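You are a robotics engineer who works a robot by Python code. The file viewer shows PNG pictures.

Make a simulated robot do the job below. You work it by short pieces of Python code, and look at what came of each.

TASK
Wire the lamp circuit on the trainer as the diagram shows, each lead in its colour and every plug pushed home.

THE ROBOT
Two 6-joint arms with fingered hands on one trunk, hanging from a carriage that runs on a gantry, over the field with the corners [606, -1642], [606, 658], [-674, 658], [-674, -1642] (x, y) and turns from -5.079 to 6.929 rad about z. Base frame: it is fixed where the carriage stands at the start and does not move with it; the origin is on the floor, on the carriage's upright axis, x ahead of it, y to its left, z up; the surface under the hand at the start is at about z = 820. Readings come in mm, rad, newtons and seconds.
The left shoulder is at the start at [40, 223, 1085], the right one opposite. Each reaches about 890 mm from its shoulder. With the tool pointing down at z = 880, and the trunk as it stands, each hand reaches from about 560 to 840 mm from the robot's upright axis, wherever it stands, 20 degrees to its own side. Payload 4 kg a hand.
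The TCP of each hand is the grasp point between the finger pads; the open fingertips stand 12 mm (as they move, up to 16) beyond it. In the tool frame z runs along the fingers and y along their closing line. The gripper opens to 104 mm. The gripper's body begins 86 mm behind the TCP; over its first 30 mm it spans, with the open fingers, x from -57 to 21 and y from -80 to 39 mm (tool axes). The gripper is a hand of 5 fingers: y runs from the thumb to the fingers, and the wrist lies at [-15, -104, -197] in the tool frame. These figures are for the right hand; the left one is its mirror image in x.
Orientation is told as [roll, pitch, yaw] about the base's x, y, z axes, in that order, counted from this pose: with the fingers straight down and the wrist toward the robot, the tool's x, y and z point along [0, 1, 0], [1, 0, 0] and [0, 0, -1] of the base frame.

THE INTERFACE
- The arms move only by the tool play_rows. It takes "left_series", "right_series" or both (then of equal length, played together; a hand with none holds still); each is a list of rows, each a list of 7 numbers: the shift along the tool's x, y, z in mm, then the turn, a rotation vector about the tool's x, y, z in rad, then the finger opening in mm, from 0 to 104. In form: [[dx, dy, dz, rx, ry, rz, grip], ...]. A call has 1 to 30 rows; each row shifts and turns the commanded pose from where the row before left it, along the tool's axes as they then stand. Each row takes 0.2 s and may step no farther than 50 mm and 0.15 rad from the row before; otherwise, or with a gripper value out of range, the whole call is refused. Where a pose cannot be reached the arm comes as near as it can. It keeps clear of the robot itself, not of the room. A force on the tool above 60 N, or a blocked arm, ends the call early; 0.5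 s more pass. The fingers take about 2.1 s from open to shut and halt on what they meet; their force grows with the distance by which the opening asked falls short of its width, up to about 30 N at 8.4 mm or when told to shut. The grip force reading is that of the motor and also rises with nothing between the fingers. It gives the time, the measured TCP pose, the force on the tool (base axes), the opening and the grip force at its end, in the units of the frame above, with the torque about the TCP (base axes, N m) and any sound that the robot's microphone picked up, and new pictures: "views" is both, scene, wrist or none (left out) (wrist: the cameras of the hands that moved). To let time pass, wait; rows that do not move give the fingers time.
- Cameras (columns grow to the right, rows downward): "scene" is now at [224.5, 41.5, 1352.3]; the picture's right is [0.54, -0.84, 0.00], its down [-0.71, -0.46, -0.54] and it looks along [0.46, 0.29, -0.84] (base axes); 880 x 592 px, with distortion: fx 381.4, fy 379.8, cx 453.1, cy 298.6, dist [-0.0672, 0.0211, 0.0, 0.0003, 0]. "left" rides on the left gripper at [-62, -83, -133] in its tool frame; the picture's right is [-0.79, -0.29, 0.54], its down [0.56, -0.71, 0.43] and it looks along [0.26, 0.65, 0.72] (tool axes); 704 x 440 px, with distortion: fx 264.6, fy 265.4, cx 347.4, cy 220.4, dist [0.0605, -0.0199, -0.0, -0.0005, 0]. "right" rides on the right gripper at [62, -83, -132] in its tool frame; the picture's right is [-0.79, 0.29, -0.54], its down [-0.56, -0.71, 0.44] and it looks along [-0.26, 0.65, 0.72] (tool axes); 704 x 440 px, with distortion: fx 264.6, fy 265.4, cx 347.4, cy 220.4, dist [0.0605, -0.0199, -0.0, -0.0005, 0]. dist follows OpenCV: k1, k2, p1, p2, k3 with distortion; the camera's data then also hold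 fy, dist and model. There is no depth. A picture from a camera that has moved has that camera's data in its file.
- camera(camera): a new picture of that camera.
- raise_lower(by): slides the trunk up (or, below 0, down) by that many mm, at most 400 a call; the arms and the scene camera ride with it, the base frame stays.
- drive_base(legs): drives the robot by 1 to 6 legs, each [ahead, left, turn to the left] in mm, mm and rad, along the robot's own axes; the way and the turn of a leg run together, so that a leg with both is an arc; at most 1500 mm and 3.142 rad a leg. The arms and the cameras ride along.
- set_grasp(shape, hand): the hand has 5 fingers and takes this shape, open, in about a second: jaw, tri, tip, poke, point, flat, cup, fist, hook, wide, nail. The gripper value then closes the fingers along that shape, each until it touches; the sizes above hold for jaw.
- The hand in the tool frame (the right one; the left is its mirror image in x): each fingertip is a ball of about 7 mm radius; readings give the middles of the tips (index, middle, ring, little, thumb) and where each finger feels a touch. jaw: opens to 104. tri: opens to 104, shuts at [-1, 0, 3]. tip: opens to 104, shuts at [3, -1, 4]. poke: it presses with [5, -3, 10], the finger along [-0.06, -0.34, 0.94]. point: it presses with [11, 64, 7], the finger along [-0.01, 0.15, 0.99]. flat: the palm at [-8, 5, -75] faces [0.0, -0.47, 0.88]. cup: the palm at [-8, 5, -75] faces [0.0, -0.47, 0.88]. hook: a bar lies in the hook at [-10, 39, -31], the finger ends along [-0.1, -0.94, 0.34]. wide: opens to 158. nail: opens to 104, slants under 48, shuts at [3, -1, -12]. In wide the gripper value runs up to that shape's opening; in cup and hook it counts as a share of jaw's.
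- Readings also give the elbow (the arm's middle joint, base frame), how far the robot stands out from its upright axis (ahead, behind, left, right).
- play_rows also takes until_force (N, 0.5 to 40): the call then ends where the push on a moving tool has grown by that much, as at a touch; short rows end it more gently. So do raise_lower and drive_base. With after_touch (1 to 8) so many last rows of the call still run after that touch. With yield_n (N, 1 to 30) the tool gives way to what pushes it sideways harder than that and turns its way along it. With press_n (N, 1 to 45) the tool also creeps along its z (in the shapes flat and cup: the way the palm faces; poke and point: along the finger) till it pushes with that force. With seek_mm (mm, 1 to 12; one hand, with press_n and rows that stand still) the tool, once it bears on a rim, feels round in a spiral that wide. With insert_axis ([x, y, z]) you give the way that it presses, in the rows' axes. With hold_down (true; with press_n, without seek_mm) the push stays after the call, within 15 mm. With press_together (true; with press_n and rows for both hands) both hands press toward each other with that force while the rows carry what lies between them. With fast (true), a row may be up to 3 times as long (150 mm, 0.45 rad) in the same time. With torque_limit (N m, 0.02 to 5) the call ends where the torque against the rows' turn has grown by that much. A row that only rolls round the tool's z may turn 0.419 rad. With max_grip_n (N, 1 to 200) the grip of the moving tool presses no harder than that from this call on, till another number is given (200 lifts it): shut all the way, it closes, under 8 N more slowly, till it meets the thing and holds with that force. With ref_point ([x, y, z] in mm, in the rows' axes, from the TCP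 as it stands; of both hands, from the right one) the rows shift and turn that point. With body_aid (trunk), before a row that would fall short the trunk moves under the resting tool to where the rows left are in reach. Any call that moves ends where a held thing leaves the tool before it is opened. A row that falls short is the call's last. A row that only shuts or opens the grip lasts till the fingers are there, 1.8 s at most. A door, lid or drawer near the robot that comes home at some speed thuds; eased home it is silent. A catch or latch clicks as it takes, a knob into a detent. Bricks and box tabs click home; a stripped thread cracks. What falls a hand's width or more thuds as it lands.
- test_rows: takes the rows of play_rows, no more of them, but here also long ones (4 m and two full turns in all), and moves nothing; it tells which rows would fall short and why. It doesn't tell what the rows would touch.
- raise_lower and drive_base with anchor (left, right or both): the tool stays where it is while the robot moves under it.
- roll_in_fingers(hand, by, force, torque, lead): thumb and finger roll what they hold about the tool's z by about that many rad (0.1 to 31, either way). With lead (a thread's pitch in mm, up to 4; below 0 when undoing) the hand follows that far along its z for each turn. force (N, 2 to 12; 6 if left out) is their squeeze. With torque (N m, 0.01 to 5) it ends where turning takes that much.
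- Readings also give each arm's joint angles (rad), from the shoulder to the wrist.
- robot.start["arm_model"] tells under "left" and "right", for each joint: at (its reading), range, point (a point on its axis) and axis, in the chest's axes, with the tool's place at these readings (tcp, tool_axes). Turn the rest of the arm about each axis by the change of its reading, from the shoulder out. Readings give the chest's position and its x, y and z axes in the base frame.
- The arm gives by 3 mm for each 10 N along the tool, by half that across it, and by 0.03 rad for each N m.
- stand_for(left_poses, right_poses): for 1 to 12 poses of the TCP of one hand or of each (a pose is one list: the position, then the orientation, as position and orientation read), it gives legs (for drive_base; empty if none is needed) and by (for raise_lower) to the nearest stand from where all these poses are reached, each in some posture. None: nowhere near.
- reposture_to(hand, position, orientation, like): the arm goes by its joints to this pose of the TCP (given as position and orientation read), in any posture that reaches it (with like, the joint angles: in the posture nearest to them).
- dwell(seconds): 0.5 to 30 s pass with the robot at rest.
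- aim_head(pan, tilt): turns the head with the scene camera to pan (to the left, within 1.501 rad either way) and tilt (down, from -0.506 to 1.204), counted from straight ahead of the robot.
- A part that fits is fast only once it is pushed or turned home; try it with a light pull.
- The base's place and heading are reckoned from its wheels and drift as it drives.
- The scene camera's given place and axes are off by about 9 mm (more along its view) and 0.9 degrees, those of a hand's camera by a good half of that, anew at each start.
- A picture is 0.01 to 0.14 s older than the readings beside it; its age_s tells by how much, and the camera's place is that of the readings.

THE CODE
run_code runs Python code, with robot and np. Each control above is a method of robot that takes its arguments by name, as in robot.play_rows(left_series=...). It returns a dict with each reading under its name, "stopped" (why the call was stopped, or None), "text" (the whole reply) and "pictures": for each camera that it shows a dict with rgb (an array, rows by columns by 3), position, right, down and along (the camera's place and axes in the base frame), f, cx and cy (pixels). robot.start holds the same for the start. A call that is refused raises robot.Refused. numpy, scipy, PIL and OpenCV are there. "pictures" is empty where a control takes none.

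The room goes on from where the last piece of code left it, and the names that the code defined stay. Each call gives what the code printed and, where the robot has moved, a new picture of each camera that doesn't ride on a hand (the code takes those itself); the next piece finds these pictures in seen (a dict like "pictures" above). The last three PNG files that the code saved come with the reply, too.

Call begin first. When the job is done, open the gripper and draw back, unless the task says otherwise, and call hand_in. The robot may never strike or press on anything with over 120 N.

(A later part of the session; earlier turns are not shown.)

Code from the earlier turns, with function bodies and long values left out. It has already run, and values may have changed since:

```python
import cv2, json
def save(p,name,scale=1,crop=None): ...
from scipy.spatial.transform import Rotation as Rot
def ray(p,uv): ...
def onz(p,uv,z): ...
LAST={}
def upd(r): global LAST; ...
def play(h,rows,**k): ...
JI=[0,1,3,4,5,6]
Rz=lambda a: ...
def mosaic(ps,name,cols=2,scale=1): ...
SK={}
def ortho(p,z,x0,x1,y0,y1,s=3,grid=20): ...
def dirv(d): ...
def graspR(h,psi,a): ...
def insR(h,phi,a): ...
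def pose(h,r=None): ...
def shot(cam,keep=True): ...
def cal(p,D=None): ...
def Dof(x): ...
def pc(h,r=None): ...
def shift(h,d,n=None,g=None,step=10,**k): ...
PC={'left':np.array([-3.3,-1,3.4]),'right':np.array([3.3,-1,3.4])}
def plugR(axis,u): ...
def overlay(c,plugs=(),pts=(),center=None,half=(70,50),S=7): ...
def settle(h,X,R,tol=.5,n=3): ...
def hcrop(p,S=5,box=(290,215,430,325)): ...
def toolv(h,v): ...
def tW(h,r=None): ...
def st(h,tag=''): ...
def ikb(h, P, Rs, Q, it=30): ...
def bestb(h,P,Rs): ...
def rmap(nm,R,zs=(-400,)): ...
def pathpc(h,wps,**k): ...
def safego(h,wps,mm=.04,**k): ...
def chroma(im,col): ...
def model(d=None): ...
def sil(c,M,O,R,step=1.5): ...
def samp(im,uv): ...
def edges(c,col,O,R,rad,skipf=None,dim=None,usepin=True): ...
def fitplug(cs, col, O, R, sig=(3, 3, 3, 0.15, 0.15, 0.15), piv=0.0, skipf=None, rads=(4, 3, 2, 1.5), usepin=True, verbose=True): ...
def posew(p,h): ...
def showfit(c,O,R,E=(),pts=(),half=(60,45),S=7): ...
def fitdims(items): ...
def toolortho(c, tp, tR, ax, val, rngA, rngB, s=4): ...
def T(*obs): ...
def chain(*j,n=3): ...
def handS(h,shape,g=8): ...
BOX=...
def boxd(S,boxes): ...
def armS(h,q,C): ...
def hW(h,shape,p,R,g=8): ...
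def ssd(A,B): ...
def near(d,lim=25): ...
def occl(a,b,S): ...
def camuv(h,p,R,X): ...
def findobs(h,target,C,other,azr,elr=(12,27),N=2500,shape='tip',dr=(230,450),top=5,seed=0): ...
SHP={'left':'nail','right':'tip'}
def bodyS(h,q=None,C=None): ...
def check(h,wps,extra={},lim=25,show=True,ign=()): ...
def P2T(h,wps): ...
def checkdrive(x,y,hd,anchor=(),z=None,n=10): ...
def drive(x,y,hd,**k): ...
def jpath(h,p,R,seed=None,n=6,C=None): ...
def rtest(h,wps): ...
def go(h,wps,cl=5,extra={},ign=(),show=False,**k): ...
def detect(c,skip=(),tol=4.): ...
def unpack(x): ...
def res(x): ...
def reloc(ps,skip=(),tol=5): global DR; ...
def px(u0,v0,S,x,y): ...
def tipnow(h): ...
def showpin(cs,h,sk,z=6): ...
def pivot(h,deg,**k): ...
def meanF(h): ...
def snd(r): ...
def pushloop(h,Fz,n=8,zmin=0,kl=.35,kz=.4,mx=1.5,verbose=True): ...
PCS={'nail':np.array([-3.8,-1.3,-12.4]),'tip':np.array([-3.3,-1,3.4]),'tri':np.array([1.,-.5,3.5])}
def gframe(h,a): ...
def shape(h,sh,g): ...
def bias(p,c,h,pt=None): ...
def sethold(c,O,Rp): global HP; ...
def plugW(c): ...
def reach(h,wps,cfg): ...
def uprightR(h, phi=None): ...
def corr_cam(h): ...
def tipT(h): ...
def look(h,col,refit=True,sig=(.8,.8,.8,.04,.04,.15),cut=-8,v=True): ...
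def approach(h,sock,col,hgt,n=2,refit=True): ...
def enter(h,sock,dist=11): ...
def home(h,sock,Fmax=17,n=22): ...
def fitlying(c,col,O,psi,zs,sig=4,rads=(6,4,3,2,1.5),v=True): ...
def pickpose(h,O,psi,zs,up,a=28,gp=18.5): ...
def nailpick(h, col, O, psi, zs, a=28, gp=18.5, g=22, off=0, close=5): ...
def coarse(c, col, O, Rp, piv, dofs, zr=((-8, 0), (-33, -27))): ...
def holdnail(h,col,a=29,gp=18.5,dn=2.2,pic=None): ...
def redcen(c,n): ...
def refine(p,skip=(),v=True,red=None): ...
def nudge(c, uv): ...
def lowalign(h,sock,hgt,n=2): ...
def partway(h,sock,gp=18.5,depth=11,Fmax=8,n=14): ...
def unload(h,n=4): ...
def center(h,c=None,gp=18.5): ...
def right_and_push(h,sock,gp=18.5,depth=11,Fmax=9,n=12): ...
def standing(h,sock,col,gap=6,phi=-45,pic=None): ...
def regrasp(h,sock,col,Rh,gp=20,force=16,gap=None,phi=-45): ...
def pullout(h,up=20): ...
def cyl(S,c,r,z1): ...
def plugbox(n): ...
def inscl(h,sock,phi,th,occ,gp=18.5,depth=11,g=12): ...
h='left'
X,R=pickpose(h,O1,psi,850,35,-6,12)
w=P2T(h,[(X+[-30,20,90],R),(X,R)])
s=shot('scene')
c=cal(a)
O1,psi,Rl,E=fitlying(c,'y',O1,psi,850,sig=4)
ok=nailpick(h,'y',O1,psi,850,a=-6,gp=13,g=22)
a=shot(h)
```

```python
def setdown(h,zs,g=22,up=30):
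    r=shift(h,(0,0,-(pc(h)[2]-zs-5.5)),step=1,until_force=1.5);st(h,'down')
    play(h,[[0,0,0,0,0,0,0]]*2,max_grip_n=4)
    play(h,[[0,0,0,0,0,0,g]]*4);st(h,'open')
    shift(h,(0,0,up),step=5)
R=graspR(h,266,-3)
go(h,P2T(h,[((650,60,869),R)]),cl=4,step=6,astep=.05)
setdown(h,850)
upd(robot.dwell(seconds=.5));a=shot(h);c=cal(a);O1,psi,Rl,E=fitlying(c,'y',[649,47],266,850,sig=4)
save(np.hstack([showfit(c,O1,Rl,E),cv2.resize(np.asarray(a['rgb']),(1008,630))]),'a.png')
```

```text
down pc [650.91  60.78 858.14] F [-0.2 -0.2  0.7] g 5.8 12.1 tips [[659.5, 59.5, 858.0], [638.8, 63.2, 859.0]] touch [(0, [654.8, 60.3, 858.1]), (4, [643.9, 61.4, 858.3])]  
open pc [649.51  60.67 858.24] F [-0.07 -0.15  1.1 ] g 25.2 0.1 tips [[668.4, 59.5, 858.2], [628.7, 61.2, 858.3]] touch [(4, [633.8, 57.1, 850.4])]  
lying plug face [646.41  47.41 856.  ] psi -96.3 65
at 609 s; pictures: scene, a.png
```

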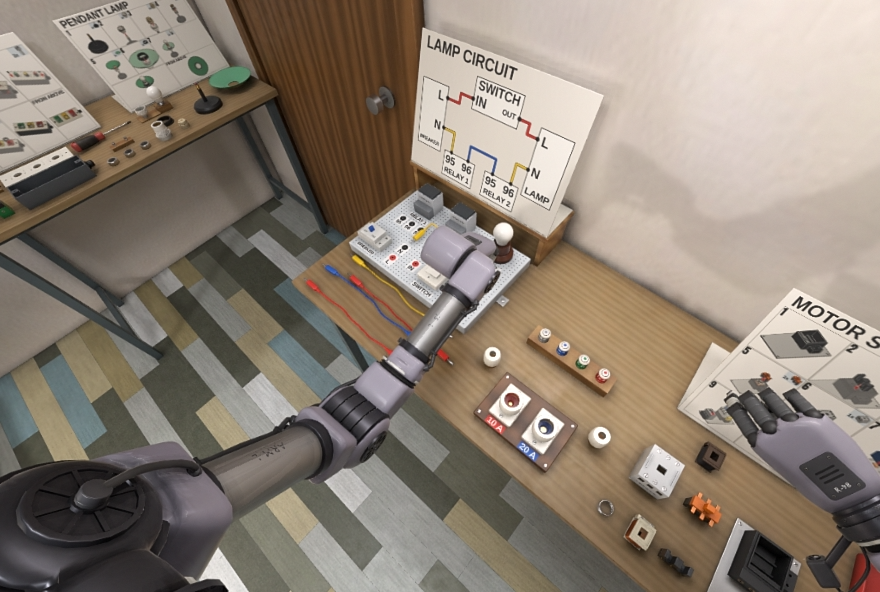

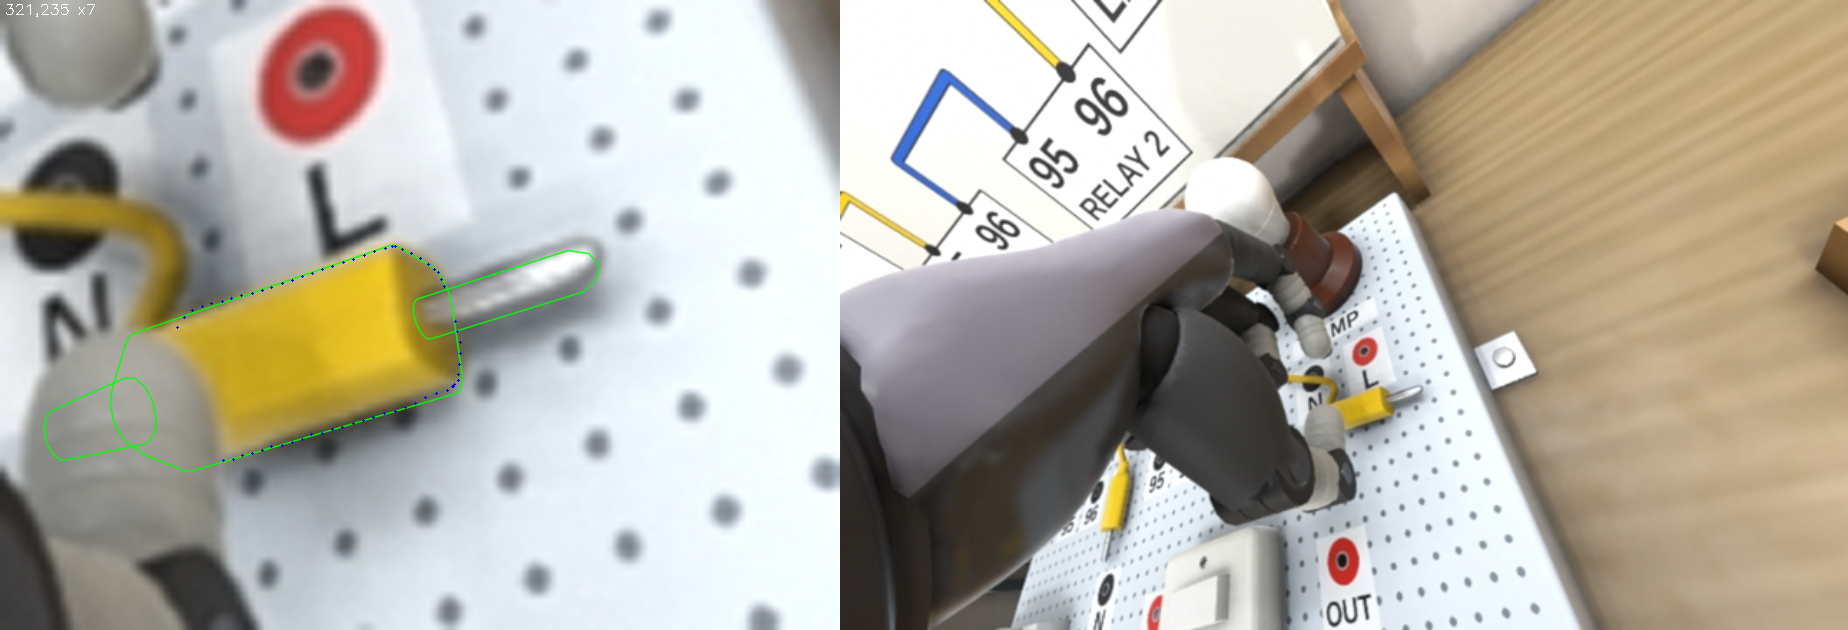

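```python
def stands(h,wps,xs,ys,hds,zs,top=8):
    w=P2T(h,wps);cf=[(x,y,hd,z) for x in xs for y in ys for hd in hds for z in zs];P=[];Rs=[]
    for x,y,hd,z in cf:
        Rh=Rz(hd)
        for p,R in w:P.append(Rh.T@(p-[x,y,z]));Rs.append(Rh.T@R)
    B,Q,S=bestb(h,P,Rs);B=B.reshape(len(cf),-1);S=S.reshape(len(cf),-1);Q=Q.reshape(len(cf),len(w),7)
    sc=np.minimum(B.min(1),S.min(1)*2.5);o=np.argsort(-sc)[:top]
    for i in o:print(cf[i],'m',B[i].round(2),'sv',S[i].round(2),'q5',Q[i,:,4].round(1),'q6',Q[i,:,5].round(1))
    return [cf[i] for i in o]
import time;t0=time.time()
W=[pickpose(h,O1,psi,850,0,29),(SK['R2_96']+[0,0,30],insR(h,-55,30)),(SK['R2_96']+[0,0,25],insR(h,-55,42)),(SK['LN']+[0,0,30],insR(h,-50,30)),(SK['LN']+[0,0,25],insR(h,-50,42)),((600,20,1090),insR(h,-50,35))]
print(reach(h,W,(20,-281,1,1300)))
cf=stands(h,W,[-60,20,100,180],[-400,-320,-240,-160],[-15,0,20,40],[1200,1300,1380]);print(time.time()-t0)
o1=ortho(c,853,600,760,0,320,s=4);save(o1,'o.png')
```

```text
(array([0.72, 0.83, 0.84, 0.54, 0.57, 0.39]), array([0.38, 0.18, 0.25, 0.21, 0.32, 0.42]))
(-60, -320, 0, 1200) m [0.71 0.88 0.84 0.63 0.66 0.56] sv [0.2  0.22 0.25 0.28 0.36 0.46] q5 [0.7 1.  0.9 0.3 0.4 0.1] q6 [-1.2 -0.5 -0.7 -0.5 -0.7 -1.3]
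(-60, -160, -15, 1200) m [0.76 0.95 0.99 0.63 0.67 0.41] sv [0.48 0.28 0.36 0.3  0.41 0.42] q5 [ 0.7  0.2  0.4 -0.2  0.  -0.2] q6 [-1.3 -0.5 -0.7 -0.6 -0.8 -1.4]
(20, -320, 0, 1300) m [0.81 0.93 0.93 0.65 0.68 0.39] sv [0.34 0.15 0.23 0.21 0.3  0.4 ] q5 [0.8 1.3 1.1 0.4 0.5 0.1] q6 [-1.1 -0.4 -0.6 -0.3 -0.6 -1.1]
(-60, -240, -15, 1200) m [0.82 1.09 1.1  0.84 0.88 0.38] sv [0.4  0.21 0.27 0.29 0.39 0.34] q5 [ 0.9  0.5  0.7 -0.   0.2  0.1] q6 [-1.2 -0.4 -0.6 -0.5 -0.7 -1.4]
(20, -400, 0, 1200) m [0.71 1.13 1.05 0.89 0.92 0.38] sv [0.31 0.2  0.26 0.28 0.35 0.29] q5 [1.  1.3 1.2 0.5 0.6 0.5] q6 [-1.3 -0.5 -0.8 -0.5 -0.7 -1.2]
(100, -400, 20, 1200) m [0.58 0.74 0.72 0.49 0.5  0.38] sv [0.35 0.29 0.32 0.36 0.43 0.38] q5 [0.7 1.1 1.  0.6 0.6 0.3] q6 [-1.4 -0.8 -0.9 -0.7 -0.9 -1.5]
(-60, -320, -15, 1200) m [0.86 1.23 1.18 1.03 1.06 0.39] sv [0.31 0.14 0.21 0.24 0.33 0.19] q5 [1.1 1.  1.1 0.2 0.4 0.3] q6 [-1.1 -0.3 -0.5 -0.4 -0.6 -1.1]
(20, -320, 0, 1200) m [0.68 1.   1.01 0.7  0.74 0.32] sv [0.43 0.24 0.31 0.35 0.41 0.33] q5 [0.8 0.9 0.9 0.3 0.4 0.2] q6 [-1.3 -0.5 -0.7 -0.6 -0.8 -1.5]
1.876988172531128
at 609 s; pictures: o.png
```

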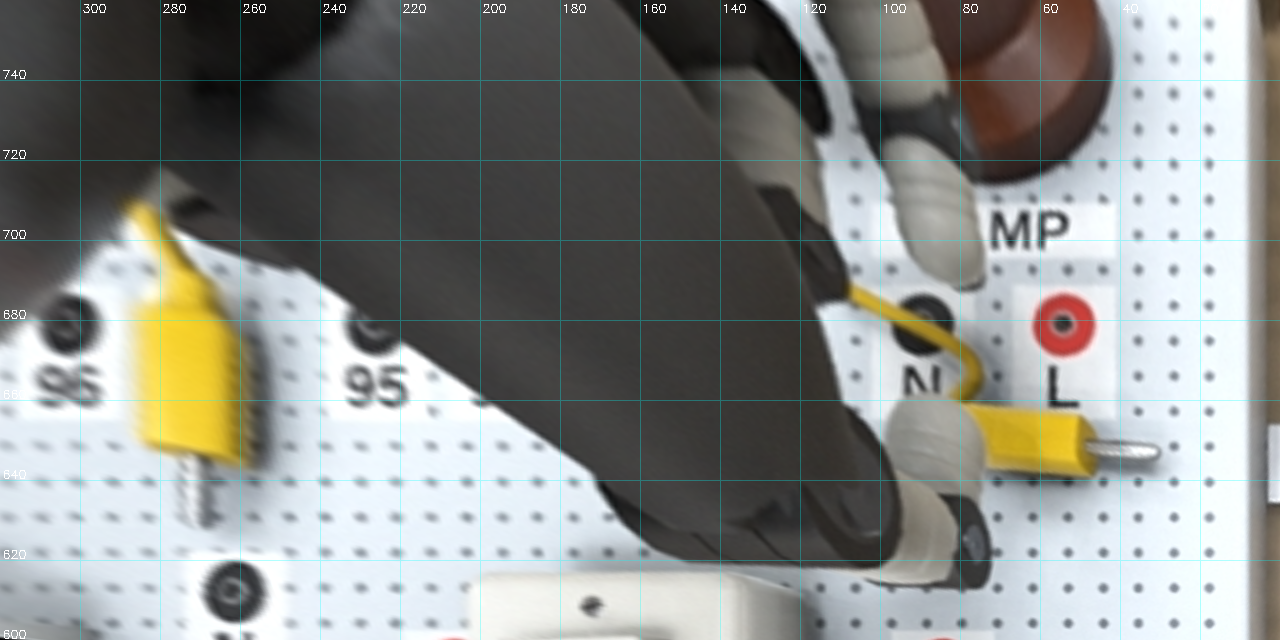

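```python
X,R=pickpose(h,O1,psi,850,30,29,18.5)
go(h,P2T(h,[(X+[0,0,15],R),(X,R)]),cl=5,show=True)
ok=nailpick(h,'y',O1,psi,850,a=29,gp=18,g=22)
def liftfirm(h,up=14):
    shift(h,(0,0,up),step=4);st(h,'lifted')
    for f in (12,20,30): play(h,[[0,0,0,0,0,0,0]]*2,max_grip_n=f)
    st(h,'firm')
if ok: liftfirm(h)
upd(robot.dwell(seconds=.5));a=shot(h)
c,O,Rp,E=holdnail(h,'y',29,18,pic=a)
save(np.hstack([showfit(c,O,Rp,E),cv2.resize(np.asarray(a['rgb']),(1008,630))]),'a.png');print(O,Rp[:,2])
```

```text
ok  m0.54 e0.000 sv0.42 [ 0.5  0.3  1.3  0.7 -1.2  0.2] {'lamp': 22}
ok  m0.73 e0.000 sv0.41 [ 0.5  0.3  1.2  0.7 -1.2  0.1] {'lamp': 23}
lying plug face [646.15  46.73 855.99] psi -95.1 59
down pc [647.81  64.9  858.25] F [-0.5  0.   0.6] g 24.0 0.1 tips [[666.7, 63.4, 858.2], [629.5, 64.7, 859.1]] touch [(4, [634.6, 66.7, 849.9])] stopped in row 9 (left hand): the force on the tool changed by as much as was asked; the commanded pose now lies on the row's line, as far along as the tool got 
closed pc [647.41  65.18 857.75] F [-0.89 -0.44  2.89] g 7.6 5.0 tips [[656.6, 63.5, 858.1], [633.9, 66.3, 858.9]] touch [(0, [652.0, 64.6, 857.8]), (4, [639.1, 65.9, 854.5])]  
lifted pc [647.91  64.1  871.75] F [-0.5  0.4  0.4] g 7.0 3.7 tips [[657.1, 62.4, 872.1], [633.9, 65.3, 871.6]] touch [(0, [651.5, 63.6, 871.1]), (4, [640.1, 63.6, 872.8])]  
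firm pc [647.91  64.1  871.75] F [ 0.42  0.17 -0.04] g 4.9 13.6 tips [[656.2, 61.9, 870.7], [634.7, 65.5, 871.2]] touch [(0, [652.6, 61.9, 869.3]), (4, [640.0, 62.8, 870.2])]  
fit d [-0.84  0.01  0.58] [-0.24  2.15 12.3 ] sd [0.12 0.15 0.13] [0.79 0.39 1.78] n [87] med 0.12
[642.76  46.52 869.75] [-0.15 -0.99  0.01]
at 622 s; pictures: scene, a.png
```

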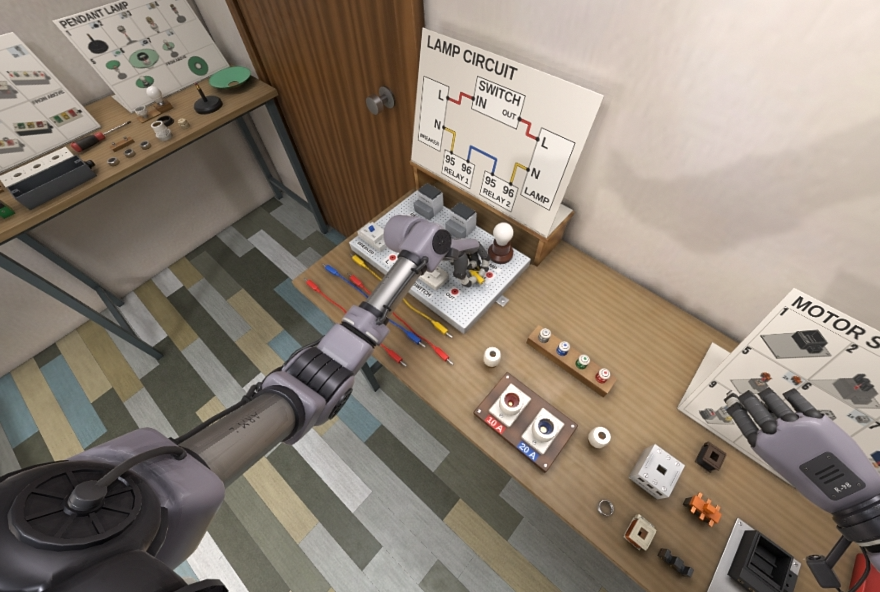

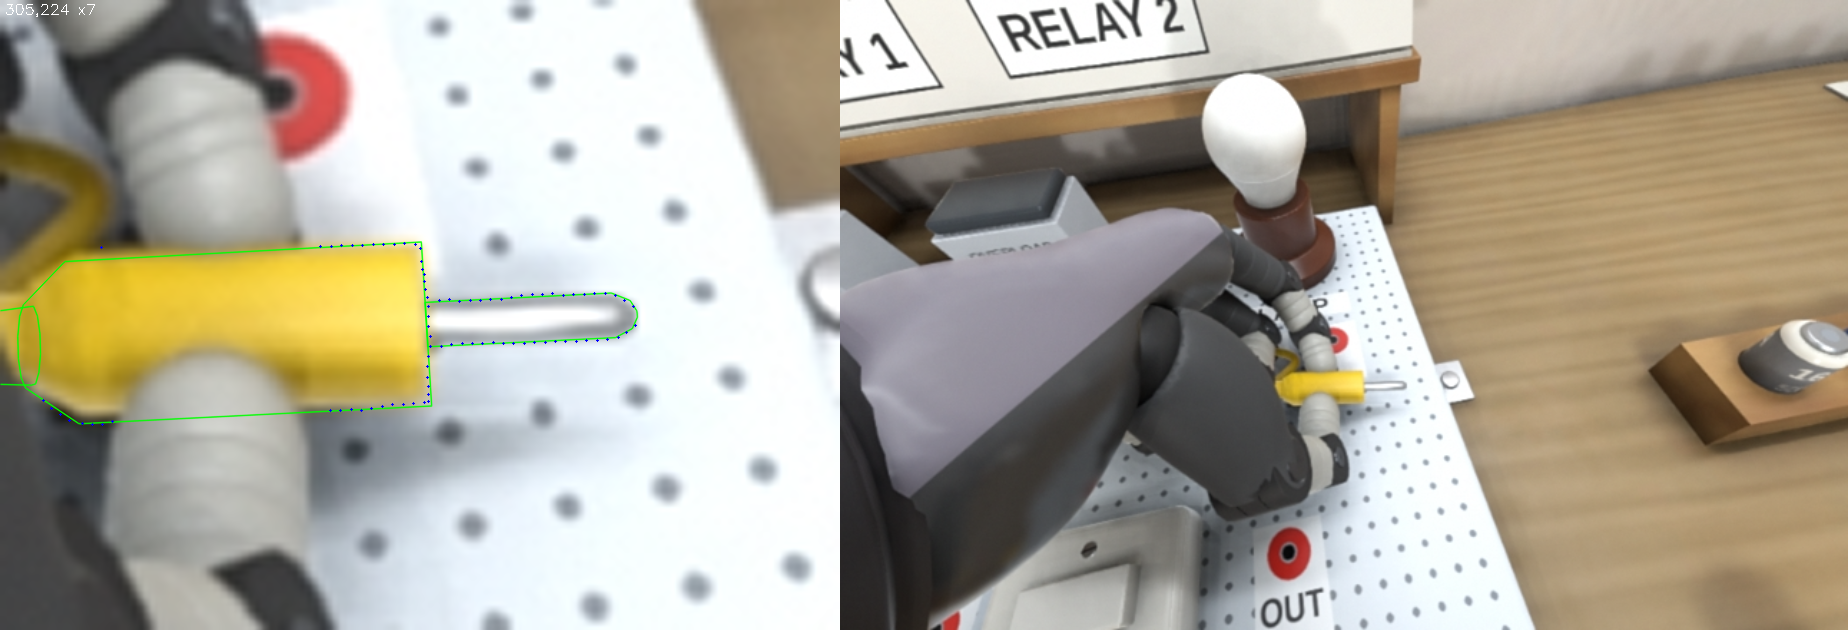

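```python
R0_=pose(h)[1];Ru=insR(h,-35,33)
w=[((648,80,930),R0_),((640,120,985),Ru),((635,140,1040),Ru),((635,140,1100),Ru)]
go(h,P2T(h,w),cl=5,show=True,step=15,astep=.08)
upd(robot.dwell(seconds=1.5));st(h);a=shot(h);s=shot('scene')
c=cal(a);O,Rp=plugW(c)
save(np.hstack([showfit(c,O,Rp),cv2.resize(np.asarray(a['rgb']),(1008,630))]),'a.png');save(s,'s.png',4,(330,110,580,340))
```

```text
ok  m0.74 e0.000 sv0.41 [ 0.5  0.4  1.3  0.7 -1.3  0.2] {}
ok  m0.54 e0.000 sv0.35 [ 0.2  0.1  1.7 -0.2 -0.7 -0.6] {}
ok  m0.58 e0.000 sv0.39 [ 0.3  0.2  1.8 -0.1 -0.9 -0.7] {}
ok  m0.63 e0.000 sv0.44 [ 0.4  0.2  1.9 -0.1 -1.  -0.7] {}
 pc [ 634.94  139.13 1097.09] F [ 0.02  0.11 -0.29] g 4.3 13.8 tips [[642.4, 135.0, 1095.6], [624.6, 146.1, 1098.0]] touch [(0, [640.1, 138.6, 1095.3]), (4, [629.7, 144.7, 1095.3])]
at 632 s; pictures: scene, a.png, s.png
```

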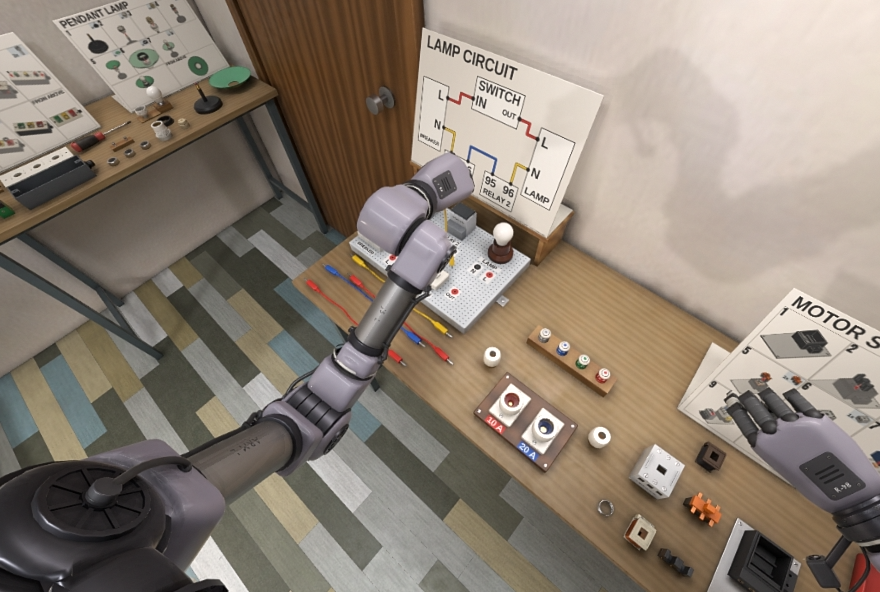

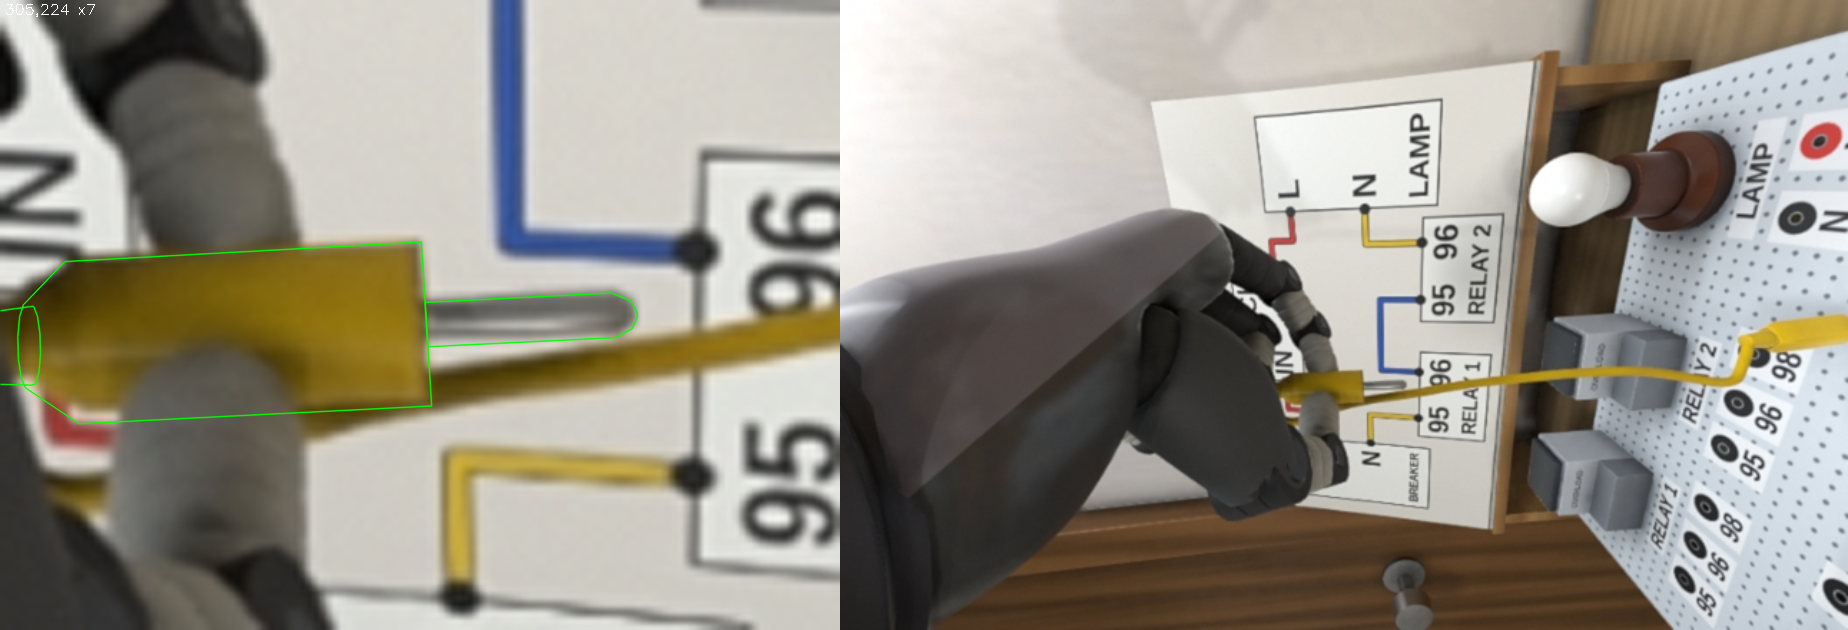

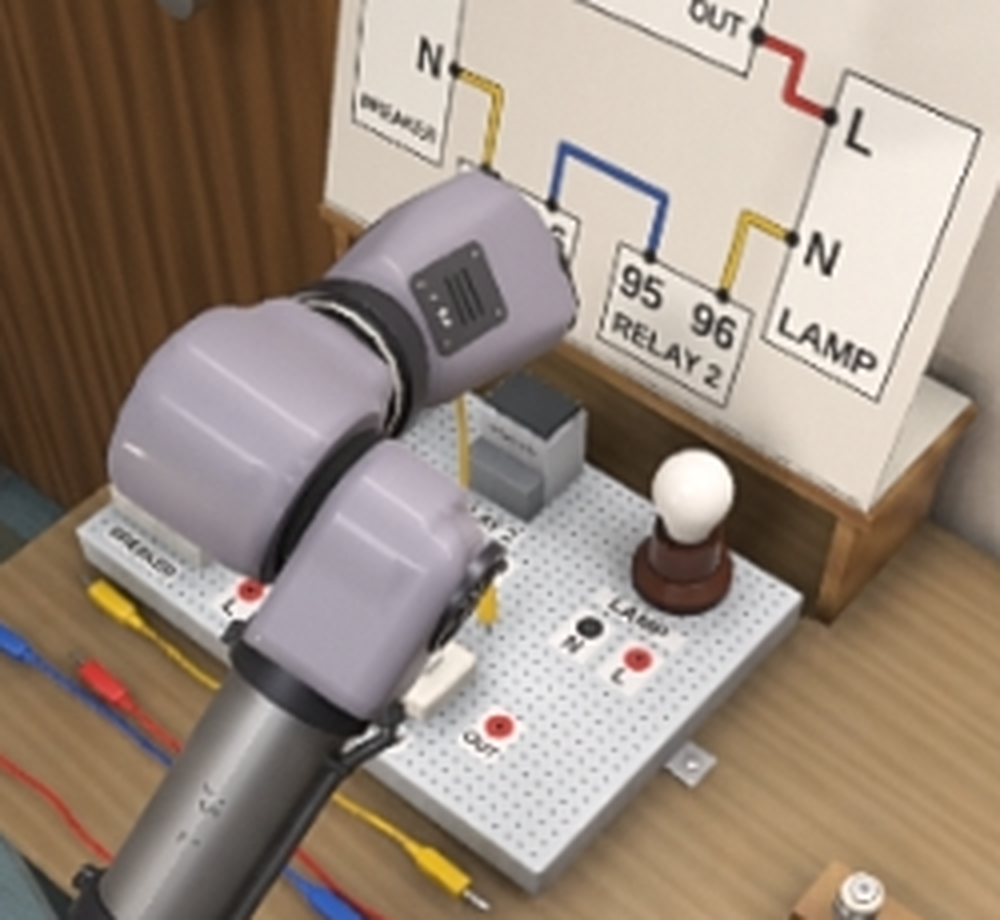

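```python
cs=refine(s,(),v=True);ca=cal(a)
def tri2(c1,u1,c2,u2):
    a1,a2=ray(c1,u1),ray(c2,u2);t=np.linalg.lstsq(np.c_[a1,-a2],c2['position']-c1['position'],rcond=None)[0]
    p1=c1['position']+a1*t[0];p2=c2['position']+a2*t[1];return (p1+p2)/2,np.linalg.norm(p1-p2)
print(tri2(cs,(451.6,265.3),ca,(703,228)))
print(tri2(cs,(451.0,256),ca,(660,235)))
for z in (860,870,880,890,900,910,920,930):print(z,onz(cs,(451.6,265.3),z),onz(ca,(703,228),z),onz(ca,(650,236),z))
save(s,'s.png',12,(425,235,485,290))
```

```text
scene 3 sockets; shift [ 0.03  0.05 -0.02] [-0.5  0.4 -0.3] err 0.06
(array([637.89, 132.49, 864.11]), np.float64(0.9829742729885685))
(array([641.01, 136.67, 890.1 ]), np.float64(1.932856730672972))
860 [639.66 134.34 860.  ] [641.05 133.95 860.  ] [667.22 149.79 860.  ]
870 [634.02 129.19 870.  ] [634.72 130.91 870.  ] [659.78 146.09 870.  ]
880 [628.37 124.05 880.  ] [628.38 127.88 880.  ] [652.34 142.38 880.  ]
890 [622.72 118.9  890.  ] [622.05 124.84 890.  ] [644.9  138.68 890.  ]
900 [617.07 113.76 900.  ] [615.72 121.8  900.  ] [637.47 134.97 900.  ]
910 [611.42 108.61 910.  ] [609.38 118.77 910.  ] [630.03 131.27 910.  ]
920 [605.77 103.47 920.  ] [603.05 115.73 920.  ] [622.59 127.56 920.  ]
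930 [600.12  98.32 930.  ] [596.72 112.7  930.  ] [615.15 123.86 930.  ]
at 632 s; pictures: s.png
```

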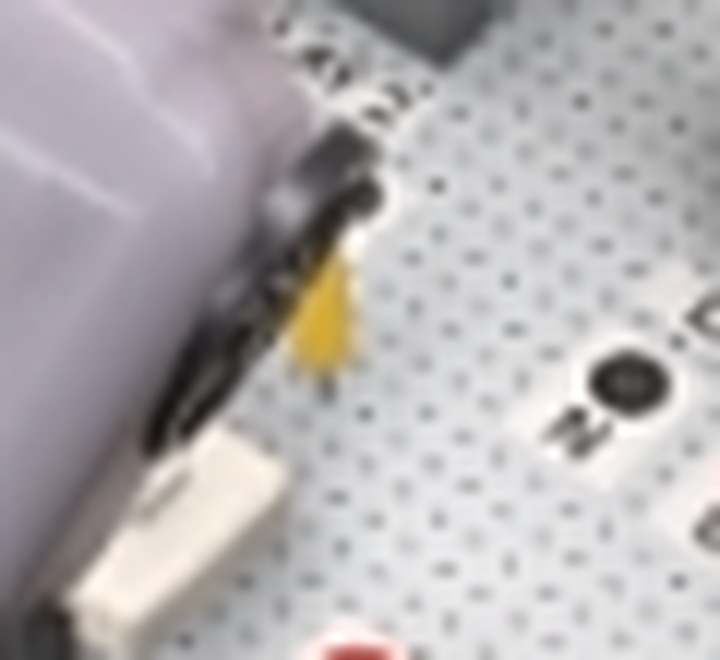

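```python
go(h,P2T(h,[((635,140,1125),Ru),((640,25,1125),Ru)]),cl=5,show=True,step=10)
upd(robot.dwell(seconds=2));st(h);a=shot(h);s=shot('scene')
cs=refine(s,(),v=True);ca=cal(a)
save(a,'a.png',4,(560,140,704,320));save(s,'s.png',8,(420,215,530,325))
```

```text
ok  m0.61 e0.000 sv0.46 [ 0.4  0.2  1.9 -0.1 -1.1 -0.7] {}
ok  m0.22 e0.000 sv0.44 [ 0.5 -0.2  1.9 -0.4 -1.1 -0.9] {}
 pc [ 640.59   25.07 1125.14] F [-0.14  0.12 -0.2 ] g 4.3 14.1 tips [[648.0, 21.0, 1123.7], [630.2, 32.0, 1126.1]] touch [(0, [645.9, 25.0, 1123.9]), (4, [634.7, 31.0, 1122.6])]  
scene 7 sockets; shift [ 0.05  0.16 -0.21] [-0.5  0.1 -0.2] err 0.16
at 638 s; pictures: scene, a.png, s.png
```

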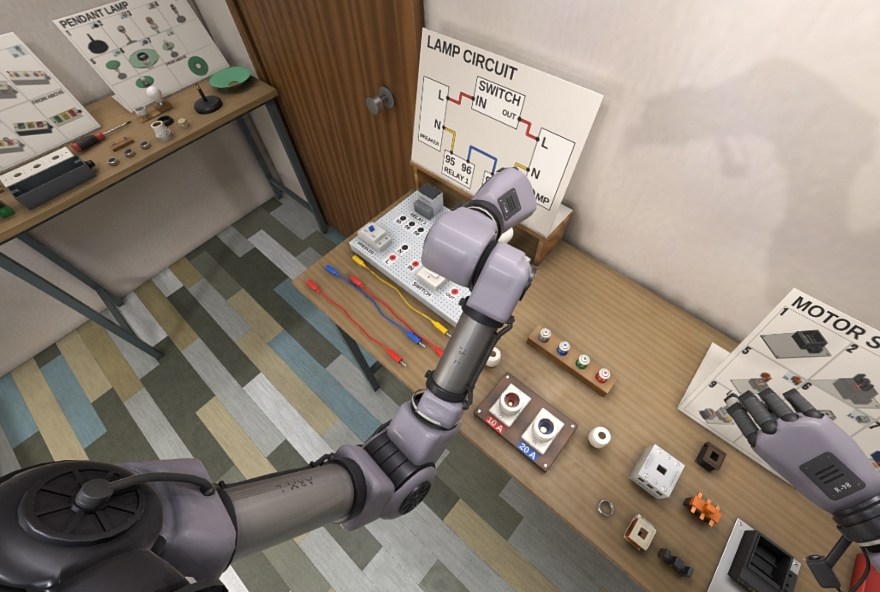

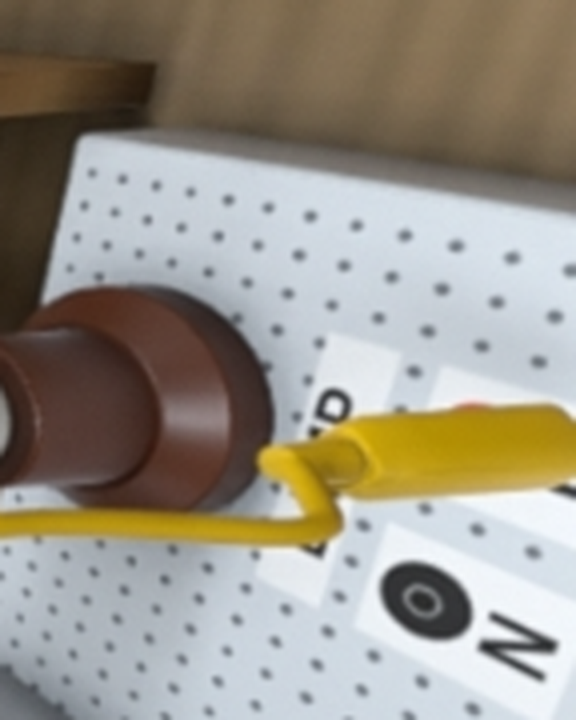

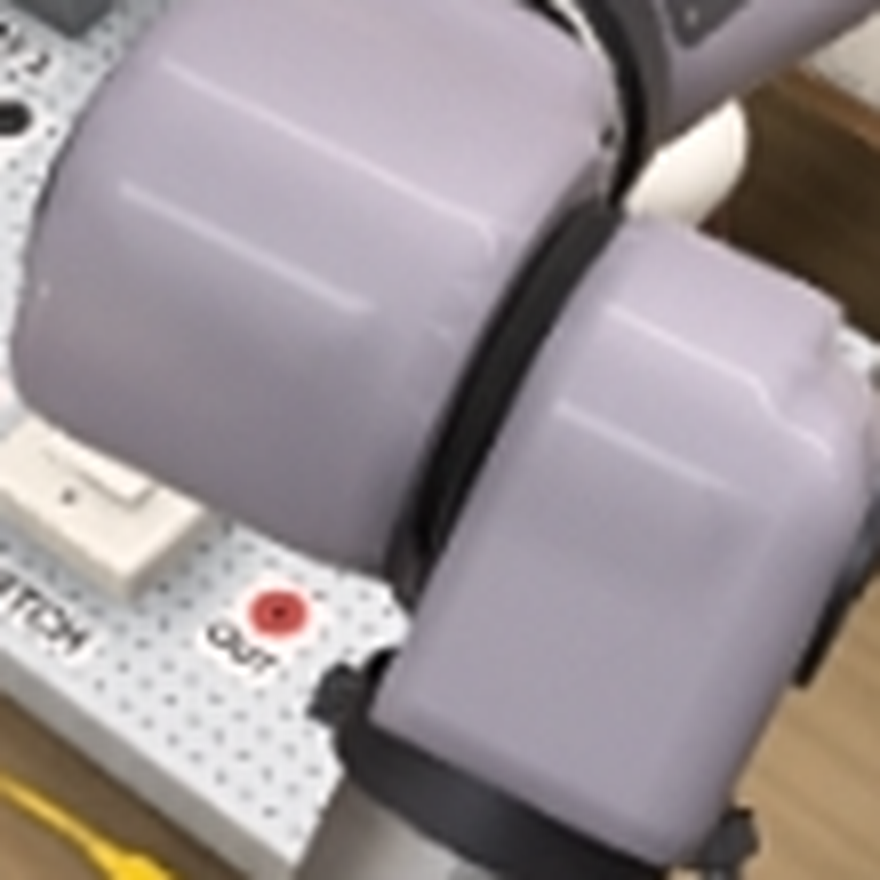

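```python
for z in (915,925,935):print(z,onz(ca,(650,254),z),onz(ca,(701,250),z-34))
X0=onz(ca,(650,254),925)
O,Rp,Es=fitplug([ca],'y',X0-[0,0,34],plugR((0,0,-1),dirv(0)),sig=(10,10,10,.15,.15,.6),piv=-17,usepin=False,rads=(6,4,3,2))
print(O,Rp[:,2],O+Rp[:,2]*17.8-pc(h))
save(showfit(ca,O,Rp,Es[0]),'a.png')
```

```text
915 [652.26  37.48 915.  ] [650.92  36.83 881.  ]
925 [644.8   33.09 925.  ] [644.56  33.07 891.  ]
935 [637.35  28.69 935.  ] [638.21  29.32 901.  ]
fit d [ 20.19 -12.16  25.8 ] [ -6.46 -11.4    5.07] sd [1.27 0.76 1.84] [1.09 1.27 3.59] n [97] med 0.08
[661.56  43.49 865.64] [-0.2  -0.1  -0.97] [  17.37   16.59 -276.84]
at 638 s; pictures: a.png
```

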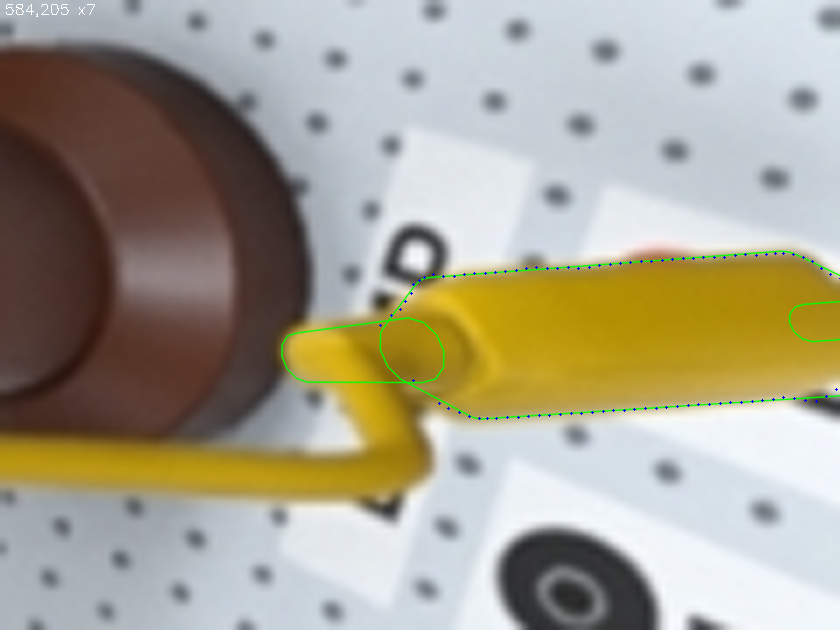

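```python
pics=[]
for X in [(638,18,1098),(638,55,1075),(640,95,1035),(648,130,990)]:
    go(h,P2T(h,[(X,Ru)]),cl=5,step=8);upd(robot.dwell(seconds=.5));pics.append(shot(h))
s=shot('scene')
mosaic(pics,'a.png',2,1.3);save(s,'s.png',4,(330,140,580,340))
```

```text
at 648 s; pictures: scene, a.png, s.png
```

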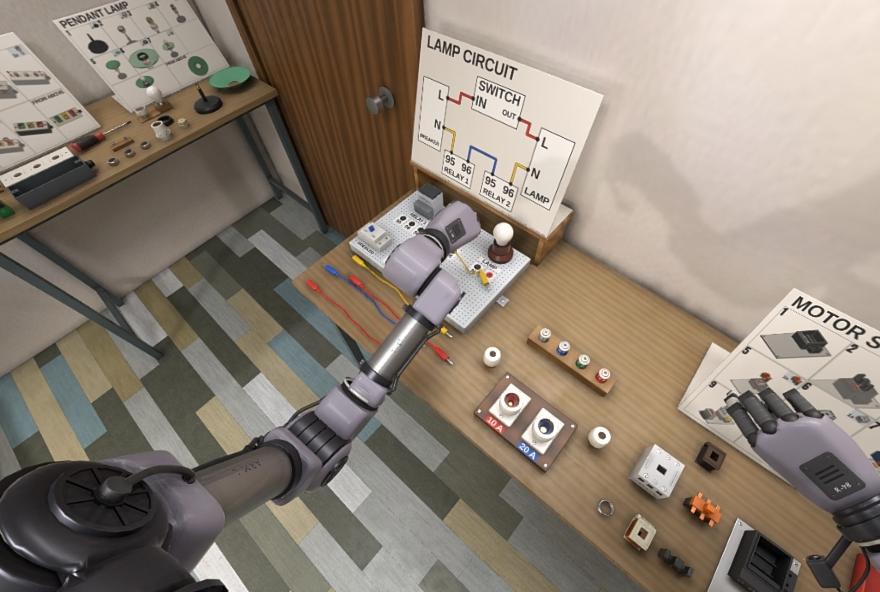

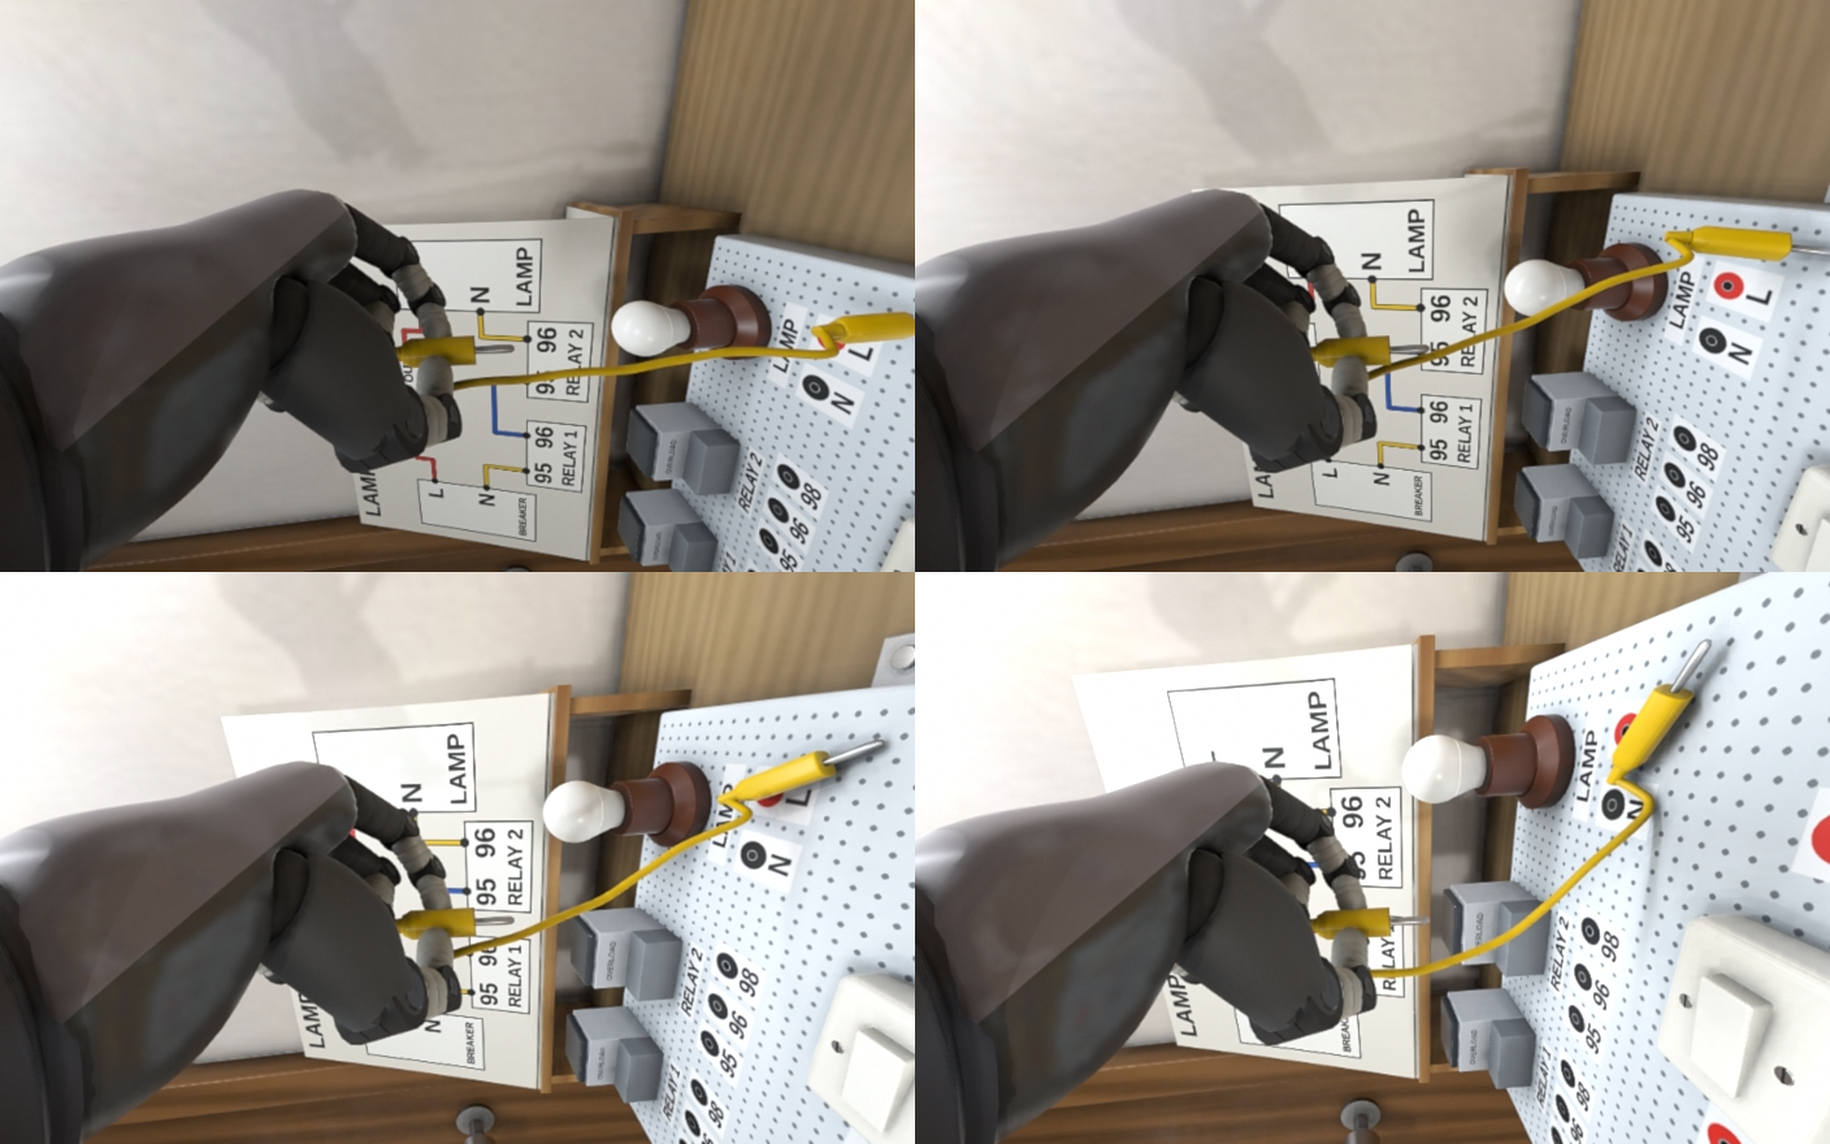

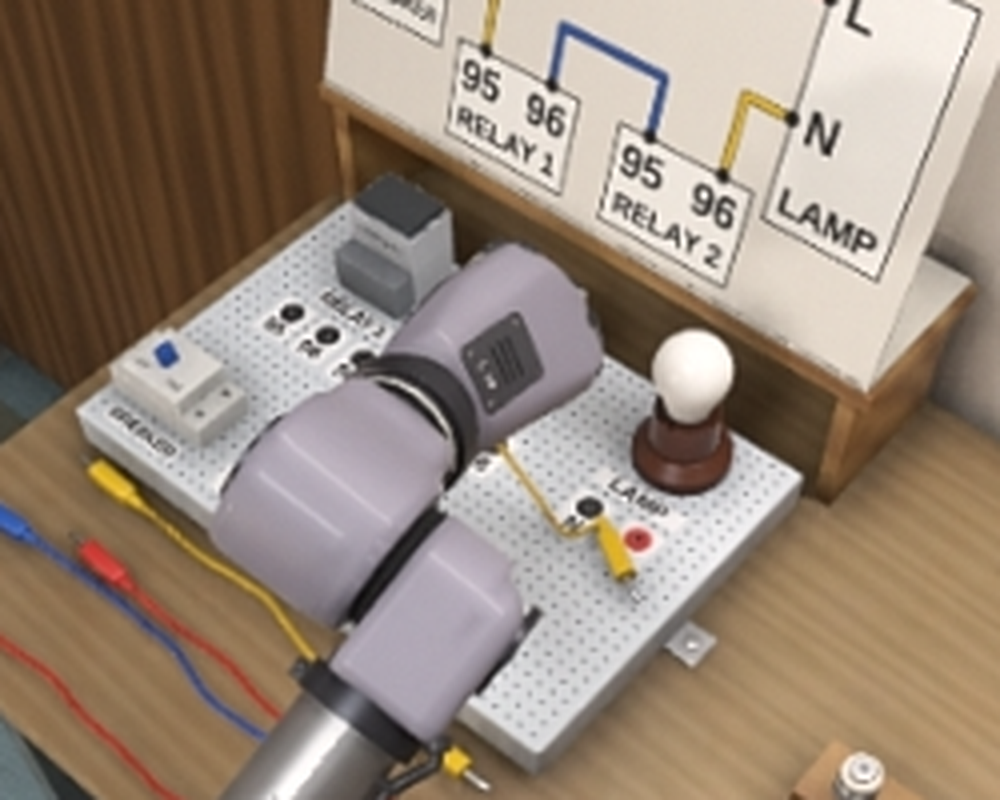

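```python
Rv=uprightR(h,-55)
def theta(h,R): return np.degrees(np.arcsin(-R[2,2]))
print('theta of upright',theta(h,Rv),theta(h,insR(h,-55,29)),Rv[2],insR(h,-55,29)[2])
def tilt(h,R,deg):
    u=R@gframe(h,0)[0];return Rot.from_rotvec(u*np.radians(deg)*(-1 if h=='left' else 1)).as_matrix()@R
print(theta(h,tilt(h,Rv,4)))
pics=[]
for X,R in [((645,165,960),tilt(h,Rv,6)),((655,185,915),tilt(h,Rv,4))]:
    go(h,P2T(h,[(X,R)]),cl=5,step=8,astep=.06,show=True);upd(robot.dwell(seconds=.5));pics.append(shot(h))
s=shot('scene')
mosaic(pics,'a.png',2,1.3);save(s,'s.png',4,(330,140,580,340))
```

```text
theta of upright 28.373790515456452 28.98065473848586 [ 0.83  0.28 -0.48] [ 0.85  0.21 -0.48]
32.35142760369044
ok  m0.67 e0.000 sv0.29 [ 0.2  0.5  1.6  0.7 -0.6 -1.1] {}
ok  m0.87 e0.000 sv0.21 [ 0.2  0.5  1.5  0.9 -0.4 -1.4] {}
at 652 s; pictures: scene, a.png, s.png
```

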